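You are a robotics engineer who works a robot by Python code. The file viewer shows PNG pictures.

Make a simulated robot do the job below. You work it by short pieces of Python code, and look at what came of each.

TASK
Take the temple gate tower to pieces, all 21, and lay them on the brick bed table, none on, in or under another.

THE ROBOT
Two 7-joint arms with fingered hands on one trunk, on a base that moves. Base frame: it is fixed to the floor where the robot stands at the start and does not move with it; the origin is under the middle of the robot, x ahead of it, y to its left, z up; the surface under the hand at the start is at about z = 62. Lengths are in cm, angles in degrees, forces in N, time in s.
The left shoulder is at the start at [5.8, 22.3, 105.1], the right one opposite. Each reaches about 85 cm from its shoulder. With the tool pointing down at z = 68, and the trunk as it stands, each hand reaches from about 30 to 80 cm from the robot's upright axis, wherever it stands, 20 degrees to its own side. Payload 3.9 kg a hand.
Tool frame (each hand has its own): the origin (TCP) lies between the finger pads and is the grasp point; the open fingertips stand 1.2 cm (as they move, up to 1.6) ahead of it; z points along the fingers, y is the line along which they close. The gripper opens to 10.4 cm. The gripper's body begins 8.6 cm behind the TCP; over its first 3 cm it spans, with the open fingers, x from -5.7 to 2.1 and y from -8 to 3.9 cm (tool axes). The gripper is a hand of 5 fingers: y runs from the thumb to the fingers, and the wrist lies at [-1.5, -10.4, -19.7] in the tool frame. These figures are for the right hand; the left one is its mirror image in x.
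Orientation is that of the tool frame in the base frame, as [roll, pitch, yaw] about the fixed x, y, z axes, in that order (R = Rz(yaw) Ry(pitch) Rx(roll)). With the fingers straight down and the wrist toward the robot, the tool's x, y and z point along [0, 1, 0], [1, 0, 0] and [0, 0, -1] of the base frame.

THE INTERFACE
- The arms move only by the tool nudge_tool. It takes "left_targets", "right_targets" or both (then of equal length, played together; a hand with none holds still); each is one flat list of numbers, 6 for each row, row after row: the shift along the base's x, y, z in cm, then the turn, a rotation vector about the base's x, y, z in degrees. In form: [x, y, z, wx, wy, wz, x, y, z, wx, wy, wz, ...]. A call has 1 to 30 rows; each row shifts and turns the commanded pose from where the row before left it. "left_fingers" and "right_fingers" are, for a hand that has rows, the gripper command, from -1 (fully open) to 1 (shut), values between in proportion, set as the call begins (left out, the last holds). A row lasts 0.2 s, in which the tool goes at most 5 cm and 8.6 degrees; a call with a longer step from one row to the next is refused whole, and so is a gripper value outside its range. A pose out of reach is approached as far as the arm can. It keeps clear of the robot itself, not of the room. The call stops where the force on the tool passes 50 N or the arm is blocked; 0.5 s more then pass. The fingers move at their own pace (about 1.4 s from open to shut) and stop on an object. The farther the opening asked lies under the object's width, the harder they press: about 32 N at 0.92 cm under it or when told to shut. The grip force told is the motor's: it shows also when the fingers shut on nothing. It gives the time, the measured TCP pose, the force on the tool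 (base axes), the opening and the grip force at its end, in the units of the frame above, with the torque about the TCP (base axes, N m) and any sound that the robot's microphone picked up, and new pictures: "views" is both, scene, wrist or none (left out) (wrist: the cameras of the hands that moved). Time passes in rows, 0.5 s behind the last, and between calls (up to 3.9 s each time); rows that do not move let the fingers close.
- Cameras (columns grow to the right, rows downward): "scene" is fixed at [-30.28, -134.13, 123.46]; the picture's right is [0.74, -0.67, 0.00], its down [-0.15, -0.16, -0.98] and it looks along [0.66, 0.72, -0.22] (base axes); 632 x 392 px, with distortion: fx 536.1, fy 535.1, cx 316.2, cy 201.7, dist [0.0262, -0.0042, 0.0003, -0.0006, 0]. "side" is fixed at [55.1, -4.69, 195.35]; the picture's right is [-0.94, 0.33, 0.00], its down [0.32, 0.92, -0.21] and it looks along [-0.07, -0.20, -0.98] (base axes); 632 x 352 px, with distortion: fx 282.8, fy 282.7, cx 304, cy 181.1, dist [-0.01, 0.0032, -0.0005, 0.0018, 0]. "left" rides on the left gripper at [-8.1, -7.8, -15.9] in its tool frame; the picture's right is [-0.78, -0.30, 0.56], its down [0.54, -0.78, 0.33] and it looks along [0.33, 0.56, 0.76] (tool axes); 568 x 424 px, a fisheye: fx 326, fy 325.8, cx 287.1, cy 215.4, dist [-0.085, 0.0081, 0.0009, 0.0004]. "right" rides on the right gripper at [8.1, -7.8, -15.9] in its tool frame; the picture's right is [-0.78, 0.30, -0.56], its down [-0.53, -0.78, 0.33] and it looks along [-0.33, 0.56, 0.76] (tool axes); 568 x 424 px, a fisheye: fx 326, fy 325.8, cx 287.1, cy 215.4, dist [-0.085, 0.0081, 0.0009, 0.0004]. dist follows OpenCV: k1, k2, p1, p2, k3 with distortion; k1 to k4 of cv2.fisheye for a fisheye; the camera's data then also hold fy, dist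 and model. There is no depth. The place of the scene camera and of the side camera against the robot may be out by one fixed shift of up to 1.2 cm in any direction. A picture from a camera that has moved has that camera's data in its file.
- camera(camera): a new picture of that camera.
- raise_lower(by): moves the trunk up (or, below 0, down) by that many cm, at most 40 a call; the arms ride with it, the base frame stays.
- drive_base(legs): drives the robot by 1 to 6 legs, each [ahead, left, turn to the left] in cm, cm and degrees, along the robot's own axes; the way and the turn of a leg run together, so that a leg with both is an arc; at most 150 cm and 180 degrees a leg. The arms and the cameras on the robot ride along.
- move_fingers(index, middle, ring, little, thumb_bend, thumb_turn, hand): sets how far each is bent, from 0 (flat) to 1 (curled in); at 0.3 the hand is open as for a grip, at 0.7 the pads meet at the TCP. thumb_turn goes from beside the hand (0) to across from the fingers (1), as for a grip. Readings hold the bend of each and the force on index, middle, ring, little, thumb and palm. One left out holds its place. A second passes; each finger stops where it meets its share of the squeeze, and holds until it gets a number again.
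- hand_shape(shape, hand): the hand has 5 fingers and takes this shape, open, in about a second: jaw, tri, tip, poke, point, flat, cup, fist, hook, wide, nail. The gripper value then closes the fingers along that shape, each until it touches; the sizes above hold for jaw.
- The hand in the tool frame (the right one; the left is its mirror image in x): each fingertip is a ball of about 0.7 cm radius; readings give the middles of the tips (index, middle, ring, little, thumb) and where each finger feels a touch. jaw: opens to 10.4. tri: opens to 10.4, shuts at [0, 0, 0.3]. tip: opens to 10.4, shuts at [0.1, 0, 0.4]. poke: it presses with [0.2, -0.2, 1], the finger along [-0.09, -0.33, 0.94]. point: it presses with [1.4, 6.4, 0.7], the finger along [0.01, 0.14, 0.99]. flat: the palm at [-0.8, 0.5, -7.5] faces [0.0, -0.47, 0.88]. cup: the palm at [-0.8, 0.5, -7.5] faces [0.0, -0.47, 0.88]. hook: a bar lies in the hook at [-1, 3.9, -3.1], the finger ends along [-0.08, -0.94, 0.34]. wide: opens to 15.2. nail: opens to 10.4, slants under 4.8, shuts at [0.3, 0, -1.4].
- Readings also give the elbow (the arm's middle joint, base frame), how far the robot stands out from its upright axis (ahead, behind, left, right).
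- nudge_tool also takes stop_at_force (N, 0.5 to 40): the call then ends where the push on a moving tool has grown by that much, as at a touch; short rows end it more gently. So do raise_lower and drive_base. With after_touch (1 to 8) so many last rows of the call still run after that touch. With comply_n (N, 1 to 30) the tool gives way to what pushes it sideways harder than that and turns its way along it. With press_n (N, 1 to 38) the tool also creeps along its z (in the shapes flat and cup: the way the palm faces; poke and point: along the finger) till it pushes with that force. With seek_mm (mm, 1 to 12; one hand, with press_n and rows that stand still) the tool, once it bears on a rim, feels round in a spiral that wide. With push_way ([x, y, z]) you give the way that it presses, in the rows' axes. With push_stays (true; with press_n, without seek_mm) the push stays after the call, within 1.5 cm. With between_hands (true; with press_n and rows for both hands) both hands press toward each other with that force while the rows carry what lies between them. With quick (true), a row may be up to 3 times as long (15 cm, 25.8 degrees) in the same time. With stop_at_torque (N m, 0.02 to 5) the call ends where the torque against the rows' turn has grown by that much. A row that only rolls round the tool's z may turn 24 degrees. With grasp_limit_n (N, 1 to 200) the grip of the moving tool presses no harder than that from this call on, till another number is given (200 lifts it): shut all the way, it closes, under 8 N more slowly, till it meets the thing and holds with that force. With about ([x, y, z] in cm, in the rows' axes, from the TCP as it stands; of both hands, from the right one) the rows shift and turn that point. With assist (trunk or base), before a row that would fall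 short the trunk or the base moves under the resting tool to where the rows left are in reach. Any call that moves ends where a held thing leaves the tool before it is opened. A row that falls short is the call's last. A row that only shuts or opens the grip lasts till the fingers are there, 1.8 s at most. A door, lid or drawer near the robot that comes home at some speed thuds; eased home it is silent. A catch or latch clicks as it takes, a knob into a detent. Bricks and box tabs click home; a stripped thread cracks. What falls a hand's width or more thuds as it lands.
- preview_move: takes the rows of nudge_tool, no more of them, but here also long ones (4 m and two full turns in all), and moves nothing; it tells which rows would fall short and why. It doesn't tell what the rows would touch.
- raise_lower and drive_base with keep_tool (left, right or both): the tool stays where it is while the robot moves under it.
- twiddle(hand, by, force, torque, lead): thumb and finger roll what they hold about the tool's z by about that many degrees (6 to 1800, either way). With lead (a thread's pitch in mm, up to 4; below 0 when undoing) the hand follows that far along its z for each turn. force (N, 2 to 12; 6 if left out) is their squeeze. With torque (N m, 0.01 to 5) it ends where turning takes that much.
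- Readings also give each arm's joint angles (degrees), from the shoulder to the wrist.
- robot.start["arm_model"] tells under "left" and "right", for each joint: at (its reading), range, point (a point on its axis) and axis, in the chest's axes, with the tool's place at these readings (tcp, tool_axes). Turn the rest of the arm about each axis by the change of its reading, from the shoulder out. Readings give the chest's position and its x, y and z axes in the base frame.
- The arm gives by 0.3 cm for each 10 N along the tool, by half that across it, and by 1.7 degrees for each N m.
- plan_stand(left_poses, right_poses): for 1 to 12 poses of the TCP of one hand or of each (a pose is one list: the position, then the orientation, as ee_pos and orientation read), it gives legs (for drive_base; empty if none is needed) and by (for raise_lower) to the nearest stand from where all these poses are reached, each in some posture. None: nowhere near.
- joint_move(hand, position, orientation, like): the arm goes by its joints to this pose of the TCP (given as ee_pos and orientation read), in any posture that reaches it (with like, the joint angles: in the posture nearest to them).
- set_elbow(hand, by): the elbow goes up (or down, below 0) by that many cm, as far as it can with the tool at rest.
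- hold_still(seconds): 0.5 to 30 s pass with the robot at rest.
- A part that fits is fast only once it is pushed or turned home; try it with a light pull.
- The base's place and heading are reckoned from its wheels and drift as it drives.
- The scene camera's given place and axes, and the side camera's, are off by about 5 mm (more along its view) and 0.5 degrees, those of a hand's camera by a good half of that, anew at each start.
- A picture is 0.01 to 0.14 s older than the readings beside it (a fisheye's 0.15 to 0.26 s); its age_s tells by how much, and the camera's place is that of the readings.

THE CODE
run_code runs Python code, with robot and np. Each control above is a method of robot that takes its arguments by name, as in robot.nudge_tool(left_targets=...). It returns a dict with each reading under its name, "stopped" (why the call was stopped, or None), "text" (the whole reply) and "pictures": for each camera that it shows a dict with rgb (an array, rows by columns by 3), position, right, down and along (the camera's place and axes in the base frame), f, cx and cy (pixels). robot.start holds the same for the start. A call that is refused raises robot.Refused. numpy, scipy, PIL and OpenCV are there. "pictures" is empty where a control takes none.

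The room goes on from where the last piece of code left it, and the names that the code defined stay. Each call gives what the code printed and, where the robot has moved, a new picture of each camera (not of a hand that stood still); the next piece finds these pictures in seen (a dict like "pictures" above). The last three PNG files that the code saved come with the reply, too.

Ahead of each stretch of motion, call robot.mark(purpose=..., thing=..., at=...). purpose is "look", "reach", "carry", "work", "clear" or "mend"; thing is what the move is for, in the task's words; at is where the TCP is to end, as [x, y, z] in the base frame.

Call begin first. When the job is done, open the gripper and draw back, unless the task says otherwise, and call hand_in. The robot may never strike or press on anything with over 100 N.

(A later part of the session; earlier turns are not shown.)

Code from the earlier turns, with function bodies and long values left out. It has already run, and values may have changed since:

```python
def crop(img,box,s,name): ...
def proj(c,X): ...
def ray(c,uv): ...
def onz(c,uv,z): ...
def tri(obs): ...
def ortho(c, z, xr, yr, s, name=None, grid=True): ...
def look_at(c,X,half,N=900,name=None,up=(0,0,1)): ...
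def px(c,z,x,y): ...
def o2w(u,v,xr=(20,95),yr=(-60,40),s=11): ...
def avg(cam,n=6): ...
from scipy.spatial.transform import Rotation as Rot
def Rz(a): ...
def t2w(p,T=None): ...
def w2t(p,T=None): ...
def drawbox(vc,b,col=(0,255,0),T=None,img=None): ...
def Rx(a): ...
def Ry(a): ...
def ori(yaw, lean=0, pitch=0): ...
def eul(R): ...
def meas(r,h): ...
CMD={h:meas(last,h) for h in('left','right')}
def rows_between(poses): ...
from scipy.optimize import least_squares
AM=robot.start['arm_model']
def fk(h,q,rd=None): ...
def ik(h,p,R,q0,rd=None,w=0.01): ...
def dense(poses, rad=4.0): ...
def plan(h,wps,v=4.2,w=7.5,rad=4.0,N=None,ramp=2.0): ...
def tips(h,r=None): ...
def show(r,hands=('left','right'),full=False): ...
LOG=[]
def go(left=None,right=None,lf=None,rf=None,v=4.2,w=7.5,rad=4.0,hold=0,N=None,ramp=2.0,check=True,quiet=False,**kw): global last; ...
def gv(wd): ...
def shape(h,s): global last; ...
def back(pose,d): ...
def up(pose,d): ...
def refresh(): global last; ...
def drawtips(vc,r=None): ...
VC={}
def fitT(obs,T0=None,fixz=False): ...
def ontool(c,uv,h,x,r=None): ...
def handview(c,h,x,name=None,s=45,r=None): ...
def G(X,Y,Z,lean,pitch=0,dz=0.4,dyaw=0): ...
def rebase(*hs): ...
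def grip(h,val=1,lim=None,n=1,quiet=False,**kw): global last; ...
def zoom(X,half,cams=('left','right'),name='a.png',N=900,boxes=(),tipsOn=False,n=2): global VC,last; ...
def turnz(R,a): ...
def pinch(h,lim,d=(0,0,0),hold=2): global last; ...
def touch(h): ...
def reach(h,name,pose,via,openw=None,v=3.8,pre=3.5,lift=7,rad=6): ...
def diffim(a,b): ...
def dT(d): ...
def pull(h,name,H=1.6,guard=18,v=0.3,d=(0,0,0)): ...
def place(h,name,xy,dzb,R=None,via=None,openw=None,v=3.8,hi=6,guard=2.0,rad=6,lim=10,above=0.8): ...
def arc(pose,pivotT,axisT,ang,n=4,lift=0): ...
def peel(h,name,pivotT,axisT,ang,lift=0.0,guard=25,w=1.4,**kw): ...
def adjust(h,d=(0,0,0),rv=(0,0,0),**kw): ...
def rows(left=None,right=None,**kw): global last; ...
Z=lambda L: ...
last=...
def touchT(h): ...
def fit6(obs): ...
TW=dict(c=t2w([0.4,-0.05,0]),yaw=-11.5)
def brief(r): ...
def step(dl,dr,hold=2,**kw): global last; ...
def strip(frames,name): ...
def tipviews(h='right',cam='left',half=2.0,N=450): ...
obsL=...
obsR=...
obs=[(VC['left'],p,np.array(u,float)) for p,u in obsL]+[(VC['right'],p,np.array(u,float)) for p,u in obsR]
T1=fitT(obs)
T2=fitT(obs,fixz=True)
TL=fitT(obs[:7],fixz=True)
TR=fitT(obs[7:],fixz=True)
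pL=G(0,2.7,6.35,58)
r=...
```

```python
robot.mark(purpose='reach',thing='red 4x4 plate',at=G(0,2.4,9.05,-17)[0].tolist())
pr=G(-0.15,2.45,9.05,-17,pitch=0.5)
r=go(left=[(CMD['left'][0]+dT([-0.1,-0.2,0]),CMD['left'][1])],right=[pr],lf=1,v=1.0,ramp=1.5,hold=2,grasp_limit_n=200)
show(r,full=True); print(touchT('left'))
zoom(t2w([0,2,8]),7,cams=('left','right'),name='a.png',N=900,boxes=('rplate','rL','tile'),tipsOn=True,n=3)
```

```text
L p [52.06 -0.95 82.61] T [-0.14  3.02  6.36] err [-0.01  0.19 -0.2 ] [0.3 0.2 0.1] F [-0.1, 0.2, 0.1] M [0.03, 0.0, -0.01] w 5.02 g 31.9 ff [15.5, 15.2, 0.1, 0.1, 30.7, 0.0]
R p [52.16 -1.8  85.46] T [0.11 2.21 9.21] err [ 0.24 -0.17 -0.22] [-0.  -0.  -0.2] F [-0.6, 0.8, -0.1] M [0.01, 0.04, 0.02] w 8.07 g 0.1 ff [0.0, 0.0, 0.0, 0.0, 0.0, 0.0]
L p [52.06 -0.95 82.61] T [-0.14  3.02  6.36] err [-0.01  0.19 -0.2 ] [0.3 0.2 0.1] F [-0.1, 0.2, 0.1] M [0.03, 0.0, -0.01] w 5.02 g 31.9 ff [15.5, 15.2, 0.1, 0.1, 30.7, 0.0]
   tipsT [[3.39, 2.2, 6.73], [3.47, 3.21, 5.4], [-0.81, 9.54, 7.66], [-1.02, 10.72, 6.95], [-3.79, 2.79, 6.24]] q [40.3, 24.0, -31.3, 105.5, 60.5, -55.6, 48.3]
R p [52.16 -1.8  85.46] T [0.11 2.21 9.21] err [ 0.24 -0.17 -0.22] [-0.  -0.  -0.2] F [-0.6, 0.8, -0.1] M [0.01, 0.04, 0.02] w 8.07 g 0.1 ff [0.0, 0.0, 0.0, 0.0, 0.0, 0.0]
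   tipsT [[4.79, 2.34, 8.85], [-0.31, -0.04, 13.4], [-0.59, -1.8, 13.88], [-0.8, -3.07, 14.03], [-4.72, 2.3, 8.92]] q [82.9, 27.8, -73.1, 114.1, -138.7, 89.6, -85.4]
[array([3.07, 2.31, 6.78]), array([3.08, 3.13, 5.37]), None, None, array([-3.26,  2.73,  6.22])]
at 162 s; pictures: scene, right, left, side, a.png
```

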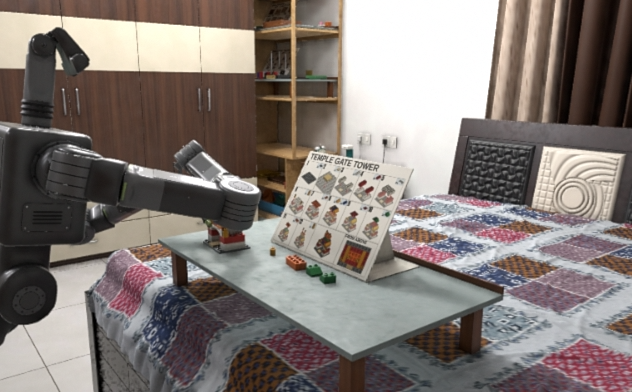

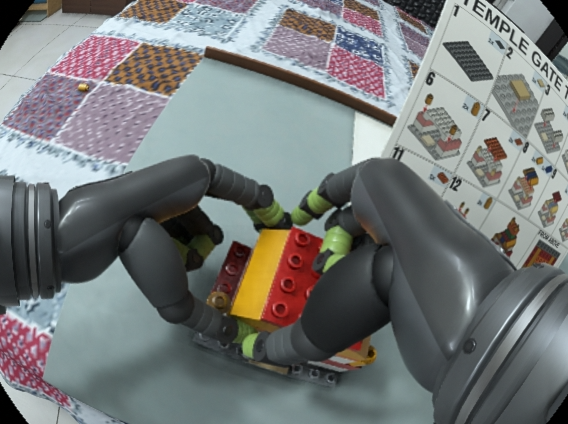

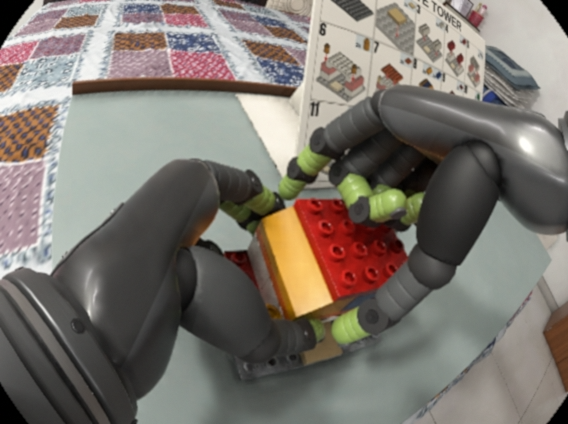

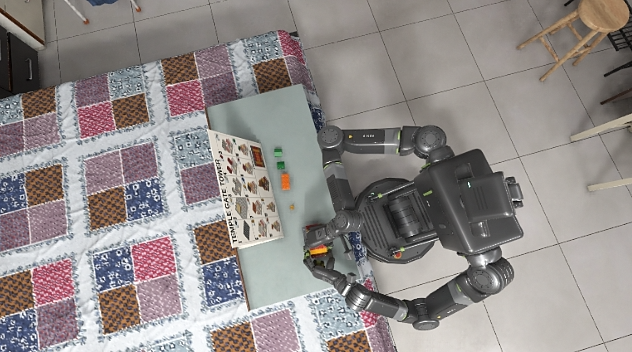

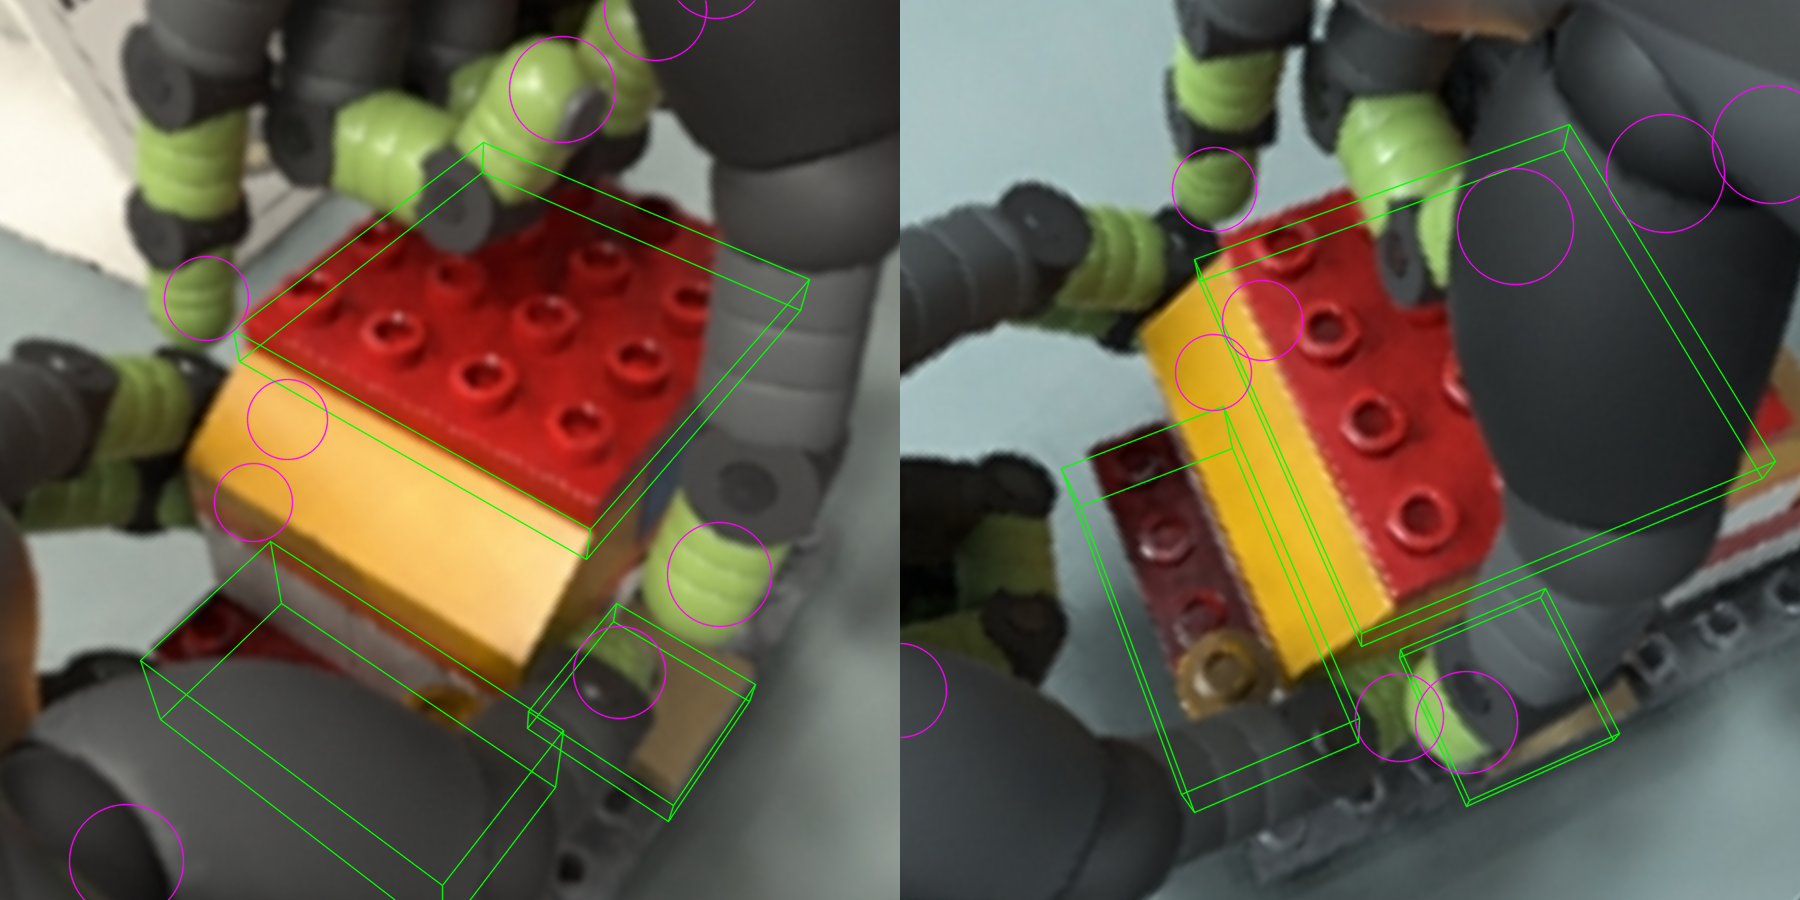

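```python
def pnp(vc,pts,uv,prior=0.02):
    # correct camera pose so that tower-frame points (in present TW) project to uv
    def cam(x):
        Rm=Rot.from_rotvec(x[3:],degrees=True).as_matrix(); c=dict(vc); o=t2w(np.mean(pts,0))
        c['position']=Rm@(vc['position']-o)+o+x[:3]
        for k in('right','down','along'): c[k]=Rm@vc[k]
        return c
    f=lambda x: np.r_[(proj(cam(x),np.array([t2w(p) for p in pts]))-np.array(uv)).ravel(), x[:3]*2, x[3:]*1.0]
    s=least_squares(f,np.zeros(6)); print('pnp',s.x.round(2),'rms',np.sqrt(np.mean(s.fun[:-6]**2)).round(1)); return cam(s.x)
zs=10.03
PLp=[(0.8,2.4,zs),(-0.8,2.4,zs),(-2.4,2.4,zs),(-0.8,0.8,zs),(-2.4,0.8,zs),(-0.8,-0.8,zs),(-3.2,3.2,8.96),(-3.2,4.8,7.04),(3.2,3.2,9.6),(3.2,6.4,4.48),(-4.8,-1.6,1.28),(-4.8,1.6,1.28)]
PLu=[(396,330),(484,374),(580,422),(546,315),(637,359),(604,259),(592,532),(520,693),(243,322),(151,655),(752,664),(678,797)]
PRp=[(2.4,2.4,zs),(0.8,2.4,zs),(-0.8,2.4,zs),(-2.4,2.4,zs),(3.2,6.4,4.48),(-3.2,3.2,8.96),(2.4,5.6,4.91),(0.8,5.6,4.91),(-2.4,5.6,6.83)]
PRu=[(1287-900,244),(1327-900,327),(1373-900,421),(1423-900,517),(1090-900,455),(1394-900,608),(1139-900,460),(1168-900,535),(1218-900,664)]
cl=pnp(VC['left'],PLp,PLu); cr=pnp(VC['right'],PRp,PRu)
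```

```text
pnp [-0.09  0.41  0.06 -1.25 -0.65 -1.24] rms 2.7
pnp [-0.23  0.64  0.25 -0.42 -0.82 -0.27] rms 2.9
(obs)
at 162 s; pictures: none, as the robot has not moved
```

```python
for nm,a,b in(('index',(190,299),(1215-900,181)),('thumb',(703,590),(1457-900,712))):
    X,res=tri([(cl,np.array(a,float)),(cr,np.array(b,float))]); print(nm,w2t(X),res)
    for c,u in((cl,a),(cr,b)):
        d=ray(c,np.array(u,float)); o=w2t(c['position']); dd=w2t(c['position']+d)-o
        xx=4.6 if nm=='index' else -4.9
        print('   at Z=8.85',(o+dd*(8.85-o[2])/dd[2]).round(2))
print(w2t(tips('right')))
```

```text
index [4.73 2.83 9.03] [array([2.5, 1.4]), array([-1.8, -2.1])]
   at Z=8.85 [4.97 2.67 8.85]
   at Z=8.85 [4.81 2.78 8.85]
thumb [-4.79  2.88  8.57] [array([1.7, 1. ]), array([-0.9, -1.6])]
   at Z=8.85 [-4.83  3.09  8.85]
   at Z=8.85 [-4.87  2.92  8.85]
[[ 4.79  2.34  8.85]
 [-0.31 -0.04 13.4 ]
 [-0.59 -1.8  13.88]
 [-0.8  -3.07 14.03]
 [-4.72  2.3   8.92]]
at 162 s; pictures: none, as the robot has not moved
```

```python
TW['c']=t2w([-0.05,-0.5,0])
r=adjust('right',(-0.15,-0.4,0.15),quiet=True,v=0.5,ramp=0.7)
print(w2t(tips('right'))[[0,4]])
r=grip('right',gv(3.8),lim=200,n=5)
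print(touchT('right'),touchT('left'),r.get('right_mean force'),r.get('left_mean force'))
zoom(t2w([0,2,8]),7,cams=('left','right'),name='a.png',N=900,boxes=('rplate',),tipsOn=True,n=3)
```

```text
[[ 4.6   2.46  8.98]
 [-4.91  2.43  9.07]]
R p [51.8  -2.13 85.56] T [-0.13  2.32  9.31] err [ 0.1  -0.14 -0.27] [ 0.1  0.3 -0.2] F [-2.1, -0.6, 0.1] M [0.01, 0.06, -0.02] w 5.0 g 32.2 ff [28.9, 0.0, 0.1, 0.1, 30.7, 0.0]
   tipsT [[3.5, 2.45, 8.91], [-0.48, -0.22, 14.53], [-0.83, -1.93, 14.72], [-0.9, -3.14, 14.85], [-3.52, 2.46, 9.0]] q [82.9, 28.5, -72.9, 115.0, -138.2, 89.9, -85.3]
[array([3.3 , 2.48, 8.96]), None, None, None, array([-3.14,  2.35,  9.  ])] [array([3.2 , 2.8 , 6.88]), array([3.19, 3.62, 5.5 ]), None, None, array([-3.02,  3.18,  6.24])] [-1.12, -0.53, 0.16] [1.25, 0.3, 0.04]
at 165 s; pictures: scene, right, side, a.png
```

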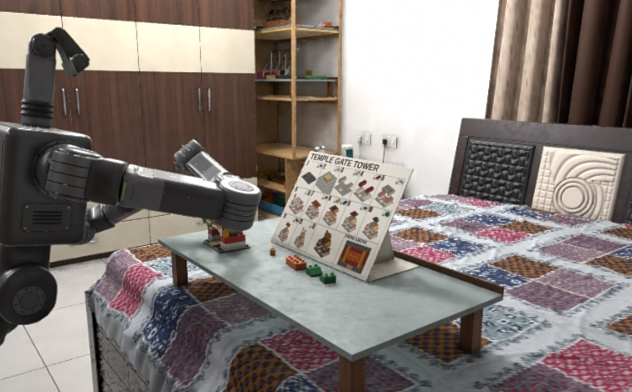

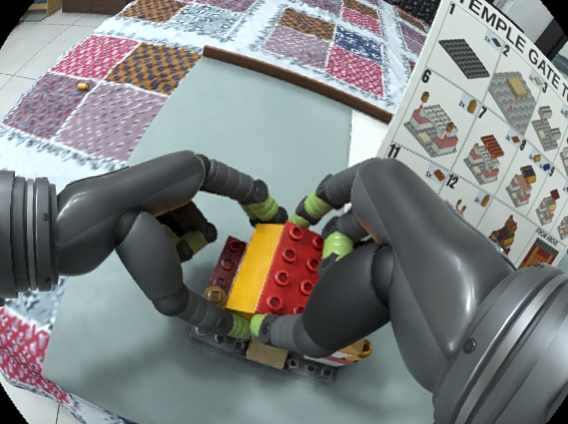

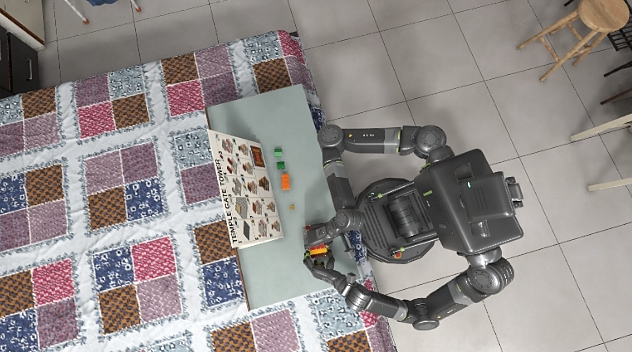

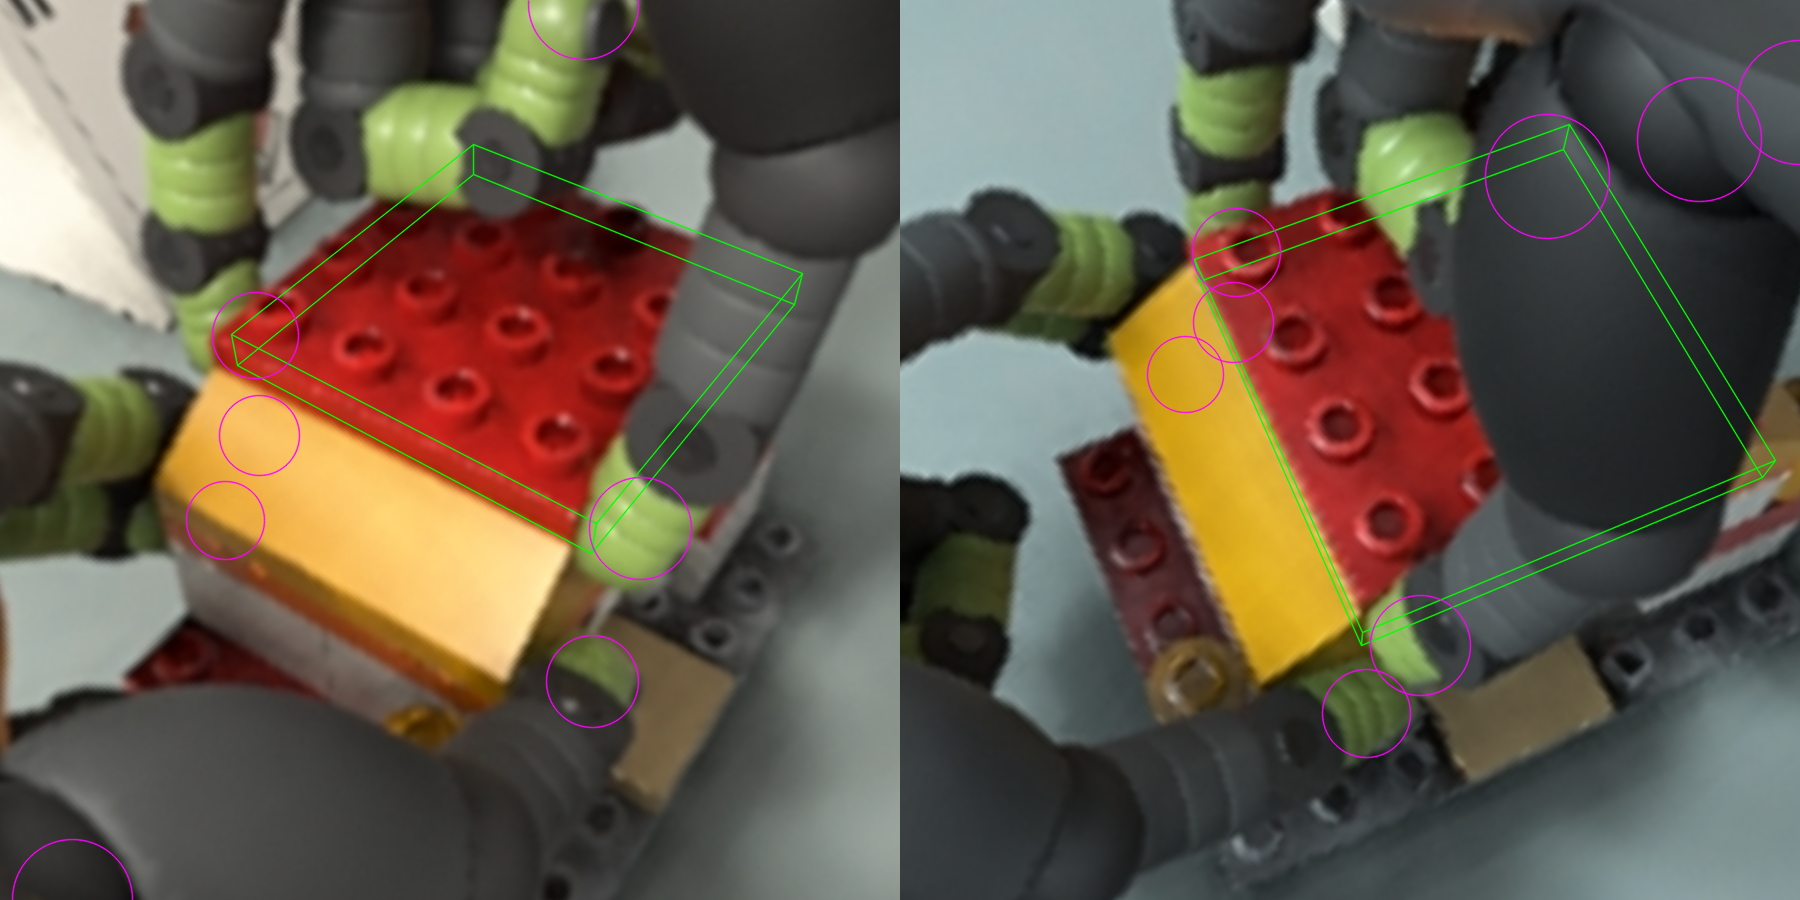

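```python
def FT(r,h): return Rz(-TW['yaw'])@np.array(r.get(h+'_mean force') or r[h+'_wrist_force'])
def MT(r,h): return 100*Rz(-TW['yaw'])@np.array(r[h+'_moment'])
robot.mark(purpose='work',thing='red 4x4 plate',at=(CMD['right'][0]+[0,0,1.5]).tolist())
r=step((0,0,-0.75),(0,0,0.5))
if not r['stopped'] and not r.get('heard'):
    r=step((0,0,-0.3),(0,0,0.3))
print(FT(r,'right'),MT(r,'right'),FT(r,'left'),MT(r,'left'))
```

```text
t 165.5  FL [0.66, 0.48, 9.34] FR [-0.32, -0.74, -9.51] MR [0.01, 0.05, 0.03] ffR 30.9 30.6 Ri [3.68 2.44 8.95] Rt [-3.34  2.44  9.06] zR 9.36 Lt [-3.64  3.25  6.37] Li [3.57 2.8  6.97] 
t 166.3  FL [0.02, 1.06, 14.22] FR [-0.47, -0.75, -13.72] MR [-0.05, -0.01, 0.08] ffR 26.9 27.2 Ri [3.57 2.49 9.37] Rt [-3.33  2.45  9.47] zR 9.76 Lt [-3.39  3.14  6.38] Li [3.68 2.74 6.91] 
[ -0.33  -0.82 -13.72] [-4.73 -1.89  8.  ] [-0.17  1.05 14.22] [ -7.03 -11.47  -6.  ]
at 166 s; pictures: scene, right, side
```

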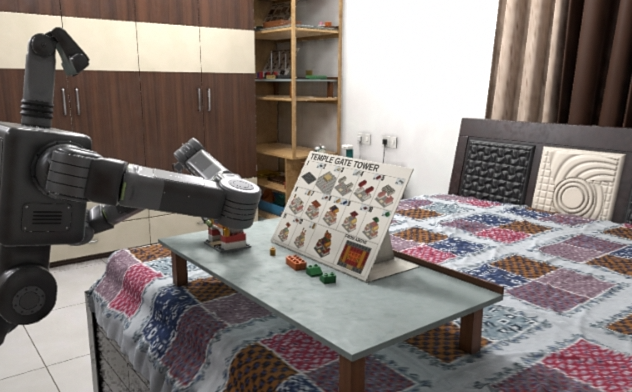

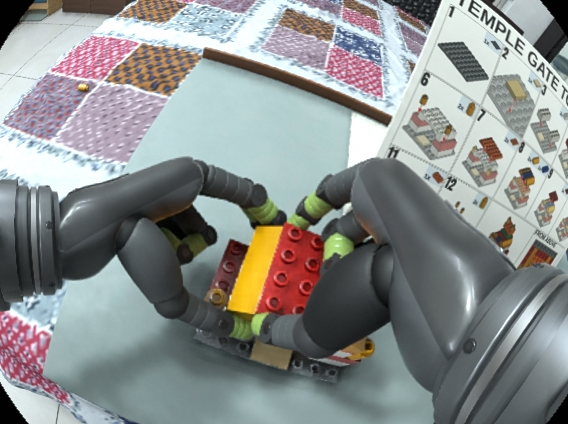

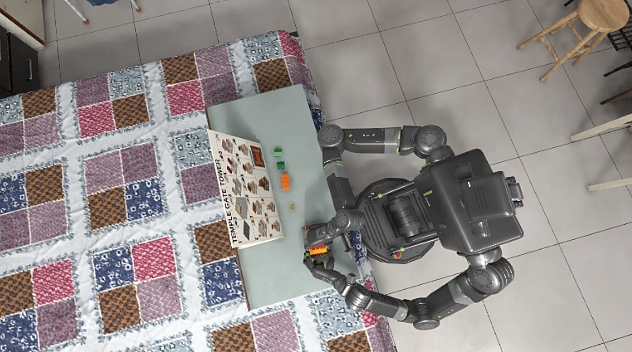

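```python
print(last['right_gripper_force'],last['right_grip_width'],touchT('right'))
r=step((0,0,-0.35),(0,0,0.05),right_fingers=gv(3.3))
print(FT(r,'right'),MT(r,'right'),FT(r,'left'),MT(r,'left'),r['right_gripper_force'],r['right_grip_width'],touchT('right'))
if not r['stopped'] and not r.get('heard'):
    zoom(t2w([0,2,8]),7,cams=('left','right'),name='a.png',N=900,boxes=('rplate',),tipsOn=True,n=3)
```

```text
31.6 4.79 [array([3.34, 2.52, 9.41]), None, None, None, array([-2.98,  2.47,  9.5 ])]
t 167.0  FL [-1.03, 0.57, 18.41] FR [-0.47, -2.08, -13.62] MR [-0.04, 0.05, 0.07] ffR 27.3 26.6 Ri [3.57 2.36 9.3 ] Rt [-3.33  2.32  9.4 ] zR 9.69 Lt [-3.49  3.07  6.14] Li [3.57 2.69 6.72] 
[ -0.08  -2.13 -13.62] [-4.84  4.19  7.  ] [-1.12  0.37 18.41] [ -5.82 -23.45 -14.  ] 32.0 4.8 [array([3.36, 2.39, 9.42]), None, None, None, array([-2.92,  2.34,  9.42])]
at 167 s; pictures: scene, side, a.png
```

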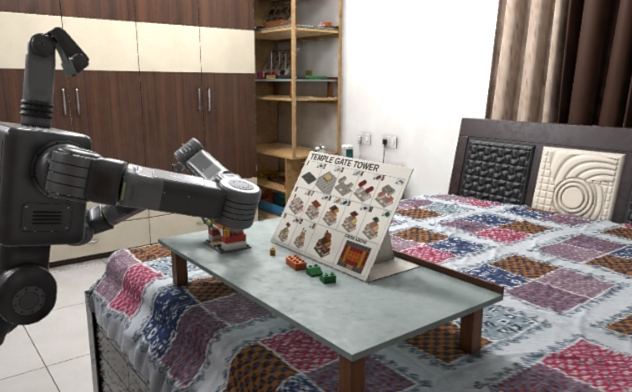

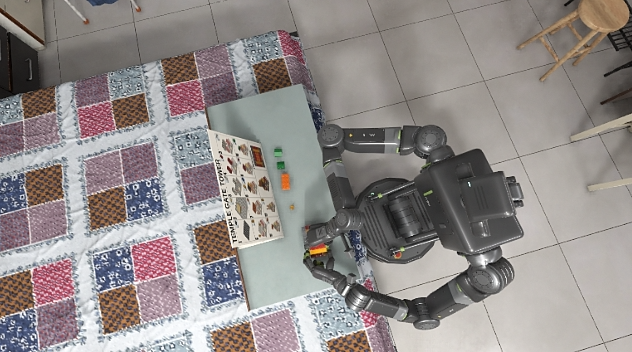

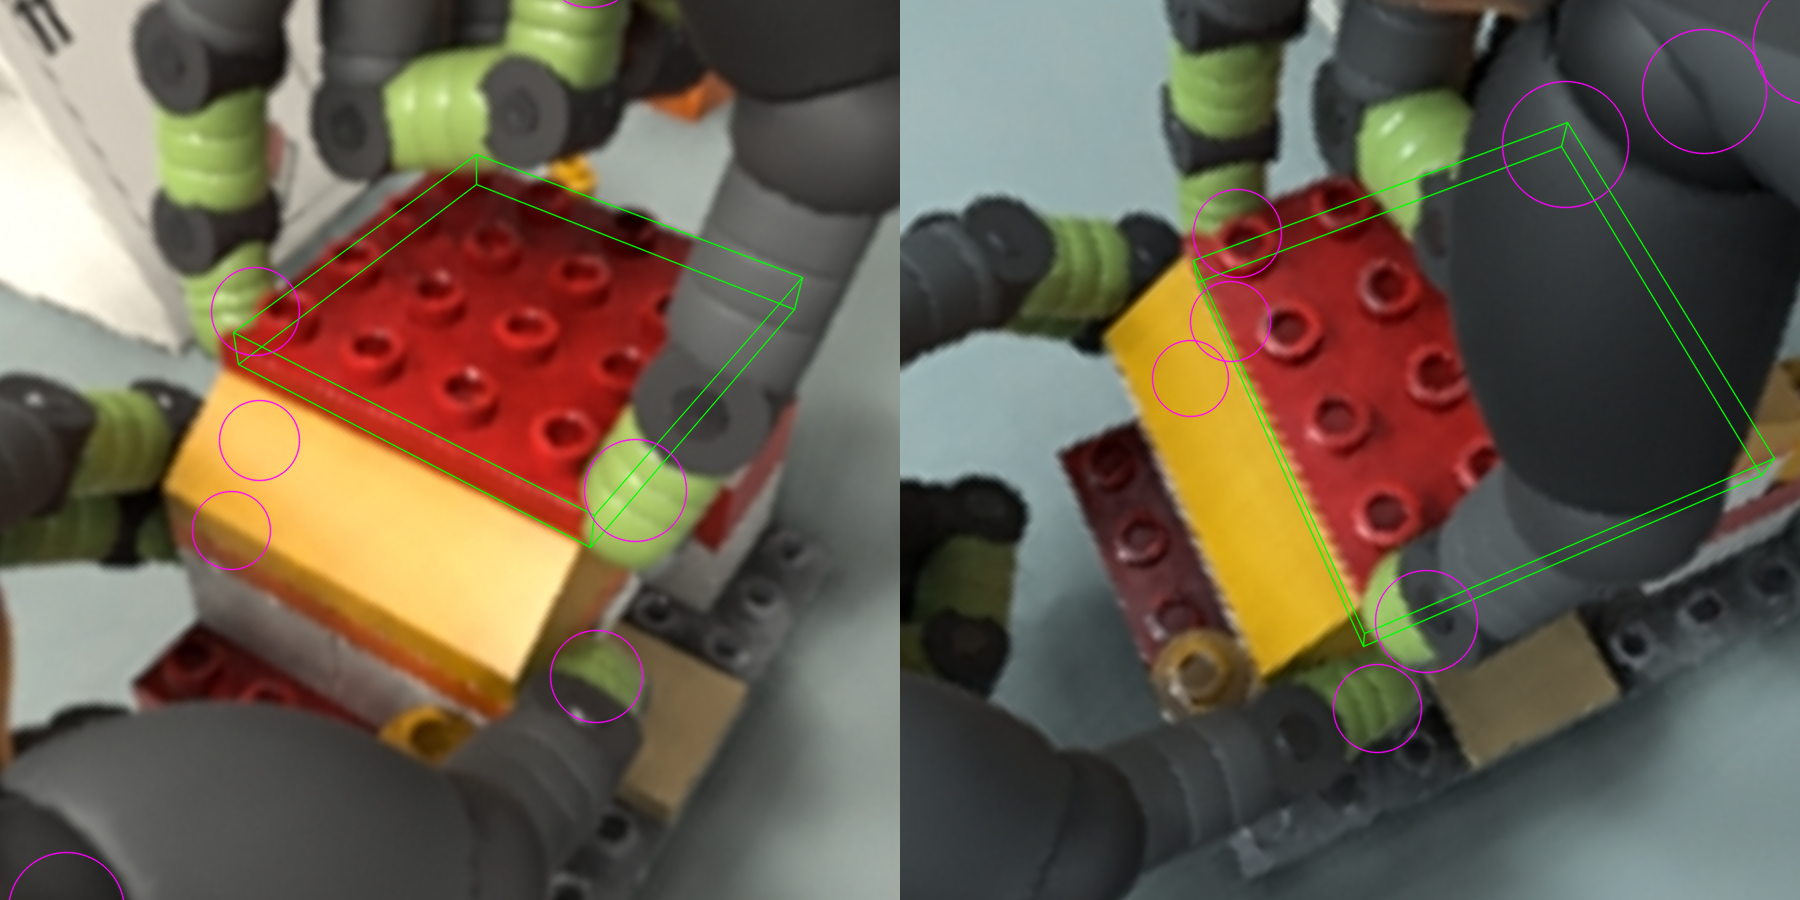

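```python
for k in range(2):
    F=FT(last,'right'); M=MT(last,'right')
    r=step((0,0,-0.08,0,-0.15,0),(np.clip(F[0]*0.03,-.08,.08),np.clip(F[1]*0.03,-.08,.08),0.12))
    print(FT(r,'right'),MT(r,'right'),FT(r,'left'),MT(r,'left'))
    if r['stopped'] or r.get('heard'): break
```

```text
t 167.7  FL [-2.2, 1.75, 18.35] FR [1.52, -1.9, -14.98] MR [0.0, 0.07, 0.06] ffR 28.6 26.1 Ri [3.57 2.36 9.32] Rt [-3.33  2.32  9.43] zR 9.72 Lt [-3.5   3.13  6.21] Li [3.58 2.71 6.69] 
[  1.84  -1.59 -14.98] [-1.28  6.88  6.  ] [-2.48  1.32 18.35] [ -3.93 -28.19 -13.  ]
t 168.4  FL [-0.93, 1.82, 20.01] FR [1.46, -2.29, -16.01] MR [0.01, 0.06, 0.07] ffR 28.8 26.7 Ri [3.51 2.31 9.52] Rt [-3.4   2.26  9.63] zR 9.92 Lt [-3.46  3.06  6.3 ] Li [3.62 2.62 6.79] 
[  1.85  -1.99 -16.01] [-0.11  6.08  7.  ] [-1.25  1.62 20.01] [ -8.96 -23.02 -18.  ]
at 168 s; pictures: scene, side
```

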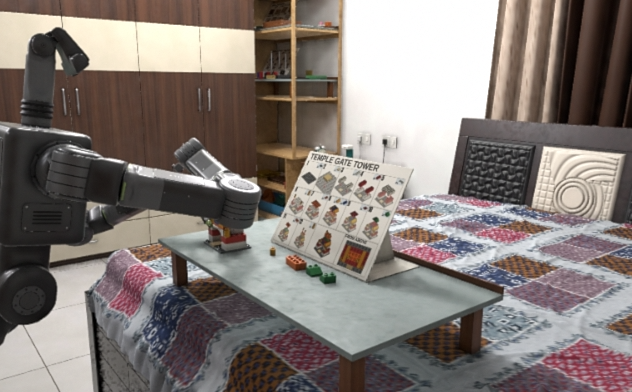

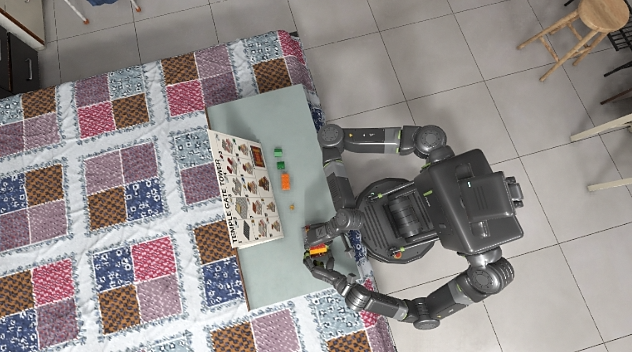

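```python
def GU(X,Y,Zz,lean,pitch=0,dz=0.4):
    R=ori(0,lean,pitch); return (np.array([X,Y,Zz],float)-dz*R[:,2],R)
def APU(sx,sy,a,X=0.6,Zz=5.0,dz=0.35):
    z=np.array([-sx*np.sin(np.radians(a)),0,np.cos(np.radians(a))]); y=np.array([0,sy,0.]); R=np.c_[np.cross(y,z),y,z]
    return (np.array([sx*X,0,Zz])-dz*z,R)
def toW(U,pose): return (U[0]+U[1]@pose[0],U[1]@pose[1])
def margin(h,q):
    rg=np.array(AM[h]['range']); return np.minimum(q-rg[:,0],rg[:,1]-q)
def ang(Ra,Rb): return np.degrees(Rot.from_matrix(Ra@Rb.T).magnitude())
qL=np.array(last['left_joint angles']); qR=np.array(last['right_joint angles'])
RL0=ori(TW['yaw'],48); RR0=ori(-15,-20,10)
hold=GU(0,1.5,8.0,48)
rng=np.random.default_rng(0); res=[]
Rs=Rot.random(6000,random_state=1).as_matrix()
for RU in Rs:
    Rl=RU@hold[1]; al=ang(Rl,RL0)
    if al>125: continue
    for sx in(-1,1):
        for sy in(-1,1):
            for a in((20,40,60) if sx*sy>0 else (10,25)):
                Rr=RU@APU(sx,sy,a)[1]; ar=ang(Rr,RR0)
                if al+ar<150: res.append((al+ar,al,ar,sx,sy,a,RU))
res.sort(key=lambda x:x[0]); print(len(res))
import collections
best=collections.defaultdict(list)
for x in res:
    k=x[3:6]
    if len(best[k])<40: best[k].append(x)
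for k,L in best.items():
    out=[]
    for tot,al,ar,sx,sy,a,RU in L:
        U=(np.array([48,-10,95.])-RU@[0,0,7],RU)
        ql,el=ik('left',*toW(U,hold),qL); qr,er=ik('right',*toW(U,APU(sx,sy,a)),qR)
        if el<0.1 and er<0.1: out.append((min(margin('left',ql).min(),margin('right',qr).min()),tot,al,ar,ql,qr,RU))
    out.sort(key=lambda x:-x[0])
    print(k,len(out))
    for o in out[:2]: print('  ',np.round(o[:4]),o[4].round(),o[5].round(),'XU',o[6][:,0].round(2),'ZU',o[6][:,2].round(2))
```

```text
644
(-1, -1, 60) 10
   [  6. 119. 108.  11.] [ 35.  -9. -17. 121.  42. -96. 151.] [  87.   42.  -62.  138. -138.  107.  -68.] XU [ 0.12 -0.13 -0.98] ZU [ 0.49  0.87 -0.05]
   [  3. 122. 100.  22.] [  44.   -7.  -19.  119.   42. -106.  152.] [  81.   46.  -59.  141. -141.  101.  -60.] XU [ 0.14  0.07 -0.99] ZU [0.54 0.83 0.14]
(-1, -1, 40) 4
   [  0. 131.  54.  78.] [ 42.   3. -25. 121.  40. -84. 109.] [ -10.  -19.  -10.  131. -164.    0. -145.] XU [ 0.81  0.08 -0.58] ZU [0.44 0.59 0.68]
   [  0. 133.  44.  89.] [ 45.   2. -28. 123.  32. -89. 105.] [  -8.  -17.  -12.  123. -164.  -15. -135.] XU [ 0.88  0.17 -0.45] ZU [0.33 0.47 0.82]
(1, 1, 60) 28
   [ 22. 140.  41.  99.] [ 53.   7. -25.  88.  93. -69.  16.] [  44.   21.   -6.   81.  -68.   93. -132.] XU [ 0.74 -0.62  0.26] ZU [0.05 0.44 0.9 ]
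   [ 22. 138.  47.  92.] [ 53.   8. -24.  91.  92. -67.   2.] [  46.   21.   -6.   81.  -70.   93. -146.] XU [ 0.63 -0.62  0.47] ZU [-0.21  0.45  0.87]
(-1, -1, 20) 10
   [ 12. 148.  35. 113.] [ 55.   8. -32. 117.  43. -90. 101.] [   2.  -10.  -19.  104. -152.  -50. -132.] XU [ 0.9   0.1  -0.41] ZU [0.37 0.29 0.88]
   [ 12. 146.  23. 122.] [ 50.  12. -31. 116.  50. -74.  82.] [  14.   -6.  -23.   88. -152.  -73. -136.] XU [ 0.98 -0.1  -0.19] ZU [0.21 0.31 0.92]
(1, 1, 40) 19
   [ 21. 149.  40. 109.] [ 45.   9. -24.  97.  89. -57.  16.] [  42.   18.   -4.   78.  -64.   94. -126.] XU [ 0.8  -0.46  0.37] ZU [-0.09  0.53  0.85]
   [ 20. 149.  54.  95.] [ 41.   3. -17.  94.  96. -60. -12.] [  48.   22.   -8.   78.  -69.   95. -139.] XU [ 0.64 -0.4   0.66] ZU [-0.32  0.63  0.7 ]
at 168 s; pictures: none, as the robot has not moved
```

```python
rgL=np.array(AM['left']['range']); rgR=np.array(AM['right']['range'])
def solve_pair(sx,sy,ql0,qr0,a0,lean=45,amax=75,holder='left',seed=0,zU=94):
    other='right' if holder=='left' else 'left'
    hp=GU(0,1.5 if holder=='left' else -1.5,8.0,lean if holder=='left' else -lean)
    qh0,qo0=(qL,qR) if holder=='left' else (qR,qL)
    def parts_(x):
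        qh,qo,a=x[:7],x[7:14],x[14]
        p,R,ph=fk(holder,qh); RU=R@hp[1].T; U=(p-RU@hp[0],RU); pt,Rt=toW(U,APU(sx,sy,a)); po,Ro,pp=fk(other,qo)
        return qh,qo,a,U,pt,Rt,po,Ro,ph,pp
    def f(x):
        qh,qo,a,U,pt,Rt,po,Ro,ph,pp=parts_(x); c=U[0]+U[1]@[0,0,7]
        m=np.r_[margin(holder,qh),margin(other,qo)]
        return np.r_[(po-pt)*10,np.degrees(Rot.from_matrix(Ro@Rt.T).as_rotvec())*5,0.03*(qh-qh0),0.03*(qo-qo0),0.5*np.maximum(0,22-m),(c-[48,-10,zU])*[0.5,0.15,0.25]]
    lo=np.r_[rgL[:,0],rgL[:,0],0];hi=np.r_[rgL[:,1],rgL[:,1],amax]
    x0=np.clip(np.r_[(ql0,qr0)[holder!='left'],(qr0,ql0)[holder!='left'],a0],lo+1,hi-1)
    s=least_squares(f,x0,bounds=(lo,hi),max_nfev=60); return s,parts_(s.x)
import time; t0=time.time()
for sx,sy,amax in((-1,-1,75),(-1,1,25),(1,1,75),(1,-1,25)):
    outs=[]
    for k in range(7):
        rr=np.random.default_rng(k)
        s,P=solve_pair(sx,sy,qL+rr.normal(0,35,7)*(k>0),qR+rr.normal(0,50,7)*(k>0),amax*0.7,amax=amax)
        outs.append((s.cost,P))
    outs.sort(key=lambda x:x[0]); print((sx,sy),round(time.time()-t0))
    seen_=[]
    for c,P in outs[:4]:
        if any(abs(c-z)<0.5 for z in seen_): continue
        seen_.append(c); qh,qo,a,U=P[:4]
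        print('  cost',round(c,1),'a',round(a),qh.round(),qo.round(),'c',(U[0]+U[1]@[0,0,7]).round(),'XU',U[1][:,0].round(2),'ZU',U[1][:,2].round(2),'zR',P[7][:,2].round(2),'yR',P[7][:,1].round(2))
```

```text
(-1, -1) 11
  cost 5.2 a 12 [  9.  -1. -30. 109. 119. -19. 108.] [ 100.   34.  -73.  122. -124.   93. -103.] c [49. -6. 93.] XU [ 0.14 -0.96 -0.26] ZU [ 0.1   0.27 -0.96] zR [ 0.12  0.07 -0.99] yR [0.98 0.11 0.13]
  cost 6.1 a 16 [ 21.  20. -43. 115. 129.  -4. 113.] [  99.   33.  -73.  122. -125.   93.  -96.] c [49. -5. 93.] XU [ 0.07 -0.91 -0.41] ZU [ 0.1   0.42 -0.9 ] zR [ 0.12  0.14 -0.98] yR [0.99 0.03 0.12]
(-1, 1) 20
  cost 6.0 a 0 [ 15.   4. -23. 114.  74. -19.  48.] [ 48.  40. -28.  98. -62.  77. -58.] c [48. -6. 95.] XU [ 0.99  0.1  -0.04] ZU [-0.07  0.94  0.35] zR [-0.07  0.94  0.35] yR [-0.07  0.34 -0.94]
(1, 1) 28
  cost 5.4 a 38 [ 25.   5. -18. 105.  91. -43.  42.] [ 54.  33. -28.  83. -59.  93. -80.] c [48. -7. 95.] XU [ 0.96 -0.25 -0.08] ZU [0.26 0.88 0.4 ] zR [-0.39  0.84  0.37] yR [ 0.03  0.41 -0.91]
(1, -1) 37
  cost 5.4 a 0 [  9.  -1. -31. 109. 124. -20. 109.] [  94.   38.  -65.  122. -122.   92. -103.] c [49. -6. 93.] XU [ 0.07 -0.98 -0.18] ZU [ 0.07  0.18 -0.98] zR [ 0.07  0.18 -0.98] yR [1.   0.06 0.08]
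  cost 7.1 a 10 [  7.  -1. -22. 110. 103. -24.  89.] [  74.   59.  -72.  123. -141.   14. -103.] c [50. -3. 93.] XU [ 0.54 -0.67 -0.51] ZU [ 0.24  0.7  -0.67] zR [ 0.15  0.81 -0.57] yR [0.8  0.24 0.54]
at 168 s; pictures: none, as the robot has not moved
```

```python
def pokepose(h,pw,R):
    c=np.array([0.2 if h=='right' else -0.2,-0.2,0.3])   # ball centre in the tool frame
    return (np.array(pw)+[0,0,0.7]-R@c,R)
def fistpts(h,pose):
    s=1 if h=='right' else -1
    P=[(x*s,y,z) for x in(-4.8,-2.5,-0.9,1.3) for y,z in((3.1,-3.2),(0.5,-3.0),(3.1,-8),(-4.3,-7),(-4.3,-11),(3,-12))]
    return np.array([w2t(pose[0]+pose[1]@np.array(p,float)) for p in P])
for dy,lean,pitch in((25,-20,45),(15,-25,45),(10,-25,50),(20,-15,50),(0,-25,50),(30,-10,45)):
    R=ori(TW['yaw']+dy,lean,pitch); ps=pokepose('right',t2w([-3.8,0,1.28]),R)
    q,e=ik('right',*ps,qR); P=fistpts('right',ps)
    th=np.array([[-3.55,1.4,8.1],[-5,2.6,9.1],[-6.2,4,10.4],[-6.5,6,12]])
    wr=w2t(ps[0]+R@[-1.5,-10.4,-19.7]); cam=w2t(ps[0]+R@[8.1,-7.8,-15.9])
    print(dy,lean,pitch,'q',q.round(),round(e,2),'maxX',P[:,0].max().round(1),'minZ',P[:,2].min().round(1),'d thumb',np.linalg.norm(P[:,None]-th[None],axis=2).min().round(1),'wrist',wr.round(),'cam',cam.round())
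pl=G(0,1.3,8.0,48); print('left wrist',w2t(pl[0]+pl[1]@[1.5,-10.4,-19.7]).round(),'cam',w2t(pl[0]+pl[1]@[-8.1,-7.8,-15.9]).round())
```

```text
25 -20 45 q [  -1.    2.  -14.  125. -164.   32. -172.] 3.26 maxX -1.2 minZ 2.4 d thumb 2.4 wrist [-21. -13.   8.] cam [-21.  -2.  10.]
15 -25 45 q [ 114.   -5. -147.  126. -164.  106.   -1.] 4.0 maxX -2.2 minZ 1.9 d thumb 2.8 wrist [-23. -10.   8.] cam [-21.   0.  11.]
10 -25 50 q [ 108.   -6. -147.  122. -164.  115.   -0.] 2.41 maxX -3.2 minZ 1.3 d thumb 2.9 wrist [-25.  -7.   6.] cam [-22.   2.   9.]
20 -15 50 q [ 114.   -8. -147.  125. -164.  109.  -10.] 5.21 maxX -2.3 minZ 2.2 d thumb 2.3 wrist [-23. -10.   6.] cam [-22.   0.   8.]
0 -25 50 q [ 108.  -10. -147.  118. -154.  115.    5.] 1.29 maxX -4.4 minZ 1.3 d thumb 2.9 wrist [-26.  -4.   6.] cam [-21.   5.   9.]
30 -10 45 q [   4.   11.  -18.  126. -164.   35. -172.] 3.64 maxX -1.0 minZ 3.3 d thumb 1.8 wrist [-21. -13.   9.] cam [-22.  -3.   9.]
left wrist [-10.  17.  20.] cam [-8.  8. 25.]
at 168 s; pictures: none, as the robot has not moved
```

```python
robot.mark(purpose='reach',thing='left pillar (to hold it down)',at=G(0,4.1,3.15,55)[0].tolist())
r=step((0,0,1.35,0,0.3,0),(-0.05,0.1,-0.62))
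print(FT(r,'right'),MT(r,'right'),FT(r,'left'),MT(r,'left'))
```

```text
t 169.2  FL [1.38, 2.16, 4.86] FR [-1.51, -1.89, -5.77] MR [0.0, 0.03, 0.16] ffR 27.8 29.1 Ri [3.59 2.47 9.56] Rt [-3.42  2.61  9.66] zR 9.94 Lt [-3.62  3.3   6.48] Li [3.55 2.82 7.03] 
[-1.14 -2.13 -5.77] [-0.55  2.95 16.  ] [0.96 2.38 4.86] [ -2.95  -0.55 -18.  ]
at 169 s; pictures: scene, left, side
```

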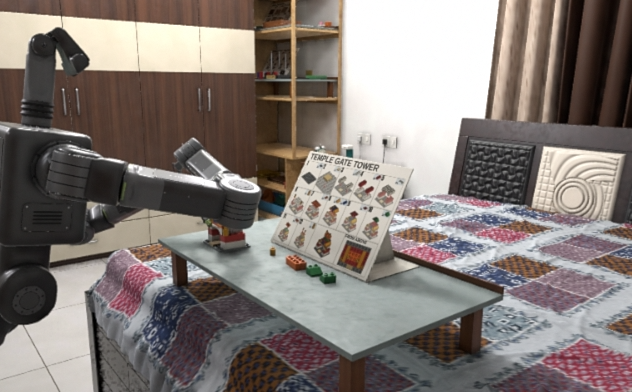

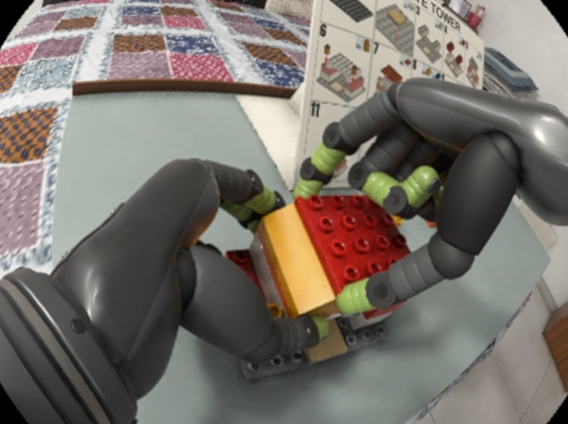

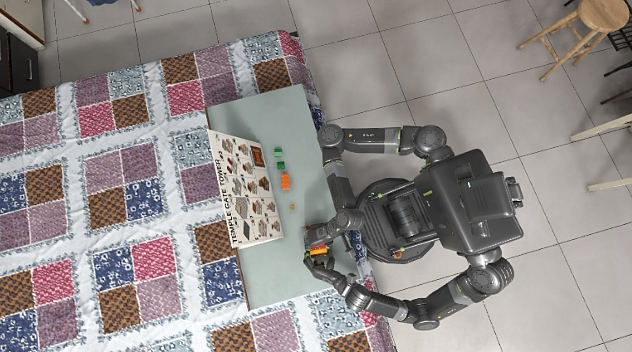

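```python
r=step((0,0,0.15),(0.0,-0.05,-0.35),hold=1,left_fingers=gv(7.6))
rebase('left')
pL=G(0.0,4.15,3.2,55)
r=go(left=[pL],v=1.5,ramp=1.5,hold=1)
show(r,full=True); print(touchT('right'))
zoom(t2w([0,3,4]),8,cams=('left','right'),name='a.png',N=900,boxes=('rplate','rL','tile'),tipsOn=True,n=3)
```

```text
t 170.8  FL None FR None MR [-0.04, -0.18, -0.06] ffR 29.4 29.4 Ri [3.5  2.4  9.14] Rt [-3.47  2.88  9.34] zR 9.51 Lt [-4.62  3.2   6.13] Li [4.48 2.77 6.72] 
L p [52.26 -0.02 79.82] T [-0.07  4.48  3.57] err [-0.07  0.01  0.14] [-0.4  0.  -0. ] F [-1.2, -0.4, 0.3] M [-0.01, 0.01, 0.03] w 7.81 g 0.1 ff [0.0, 0.1, 0.0, 0.0, 0.0, 0.1]
L p [52.26 -0.02 79.82] T [-0.07  4.48  3.57] err [-0.07  0.01  0.14] [-0.4  0.  -0. ] F [-1.2, -0.4, 0.3] M [-0.01, 0.01, 0.03] w 7.81 g 0.1 ff [0.0, 0.1, 0.0, 0.0, 0.0, 0.1]
   tipsT [[4.44, 3.68, 4.01], [4.51, 4.63, 2.61], [-0.68, 10.39, 4.56], [-0.87, 11.62, 4.21], [-4.66, 4.15, 3.41]] q [38.3, 24.9, -32.1, 103.5, 60.5, -53.5, 44.3]
R p [51.78 -2.16 85.78] T [-0.15  2.28  9.53] err [ 0.08 -0.1  -0.17] [ 0.1 -0.1 -0.4] F [-0.7, -0.7, 4.1] M [-0.01, -0.03, -0.13] w 4.76 g 31.7 ff [30.1, 0.0, 0.0, 0.1, 30.1, 0.0]
   tipsT [[3.49, 2.41, 9.15], [-0.56, -0.34, 14.89], [-0.61, -2.04, 14.99], [-0.71, -3.32, 15.28], [-3.4, 2.52, 9.27]] q [83.1, 28.5, -72.9, 115.2, -138.4, 90.2, -84.9]
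[array([3.36, 2.49, 9.17]), None, None, None, array([-3.03,  2.62,  9.27])]
at 172 s; pictures: scene, left, side, a.png
```

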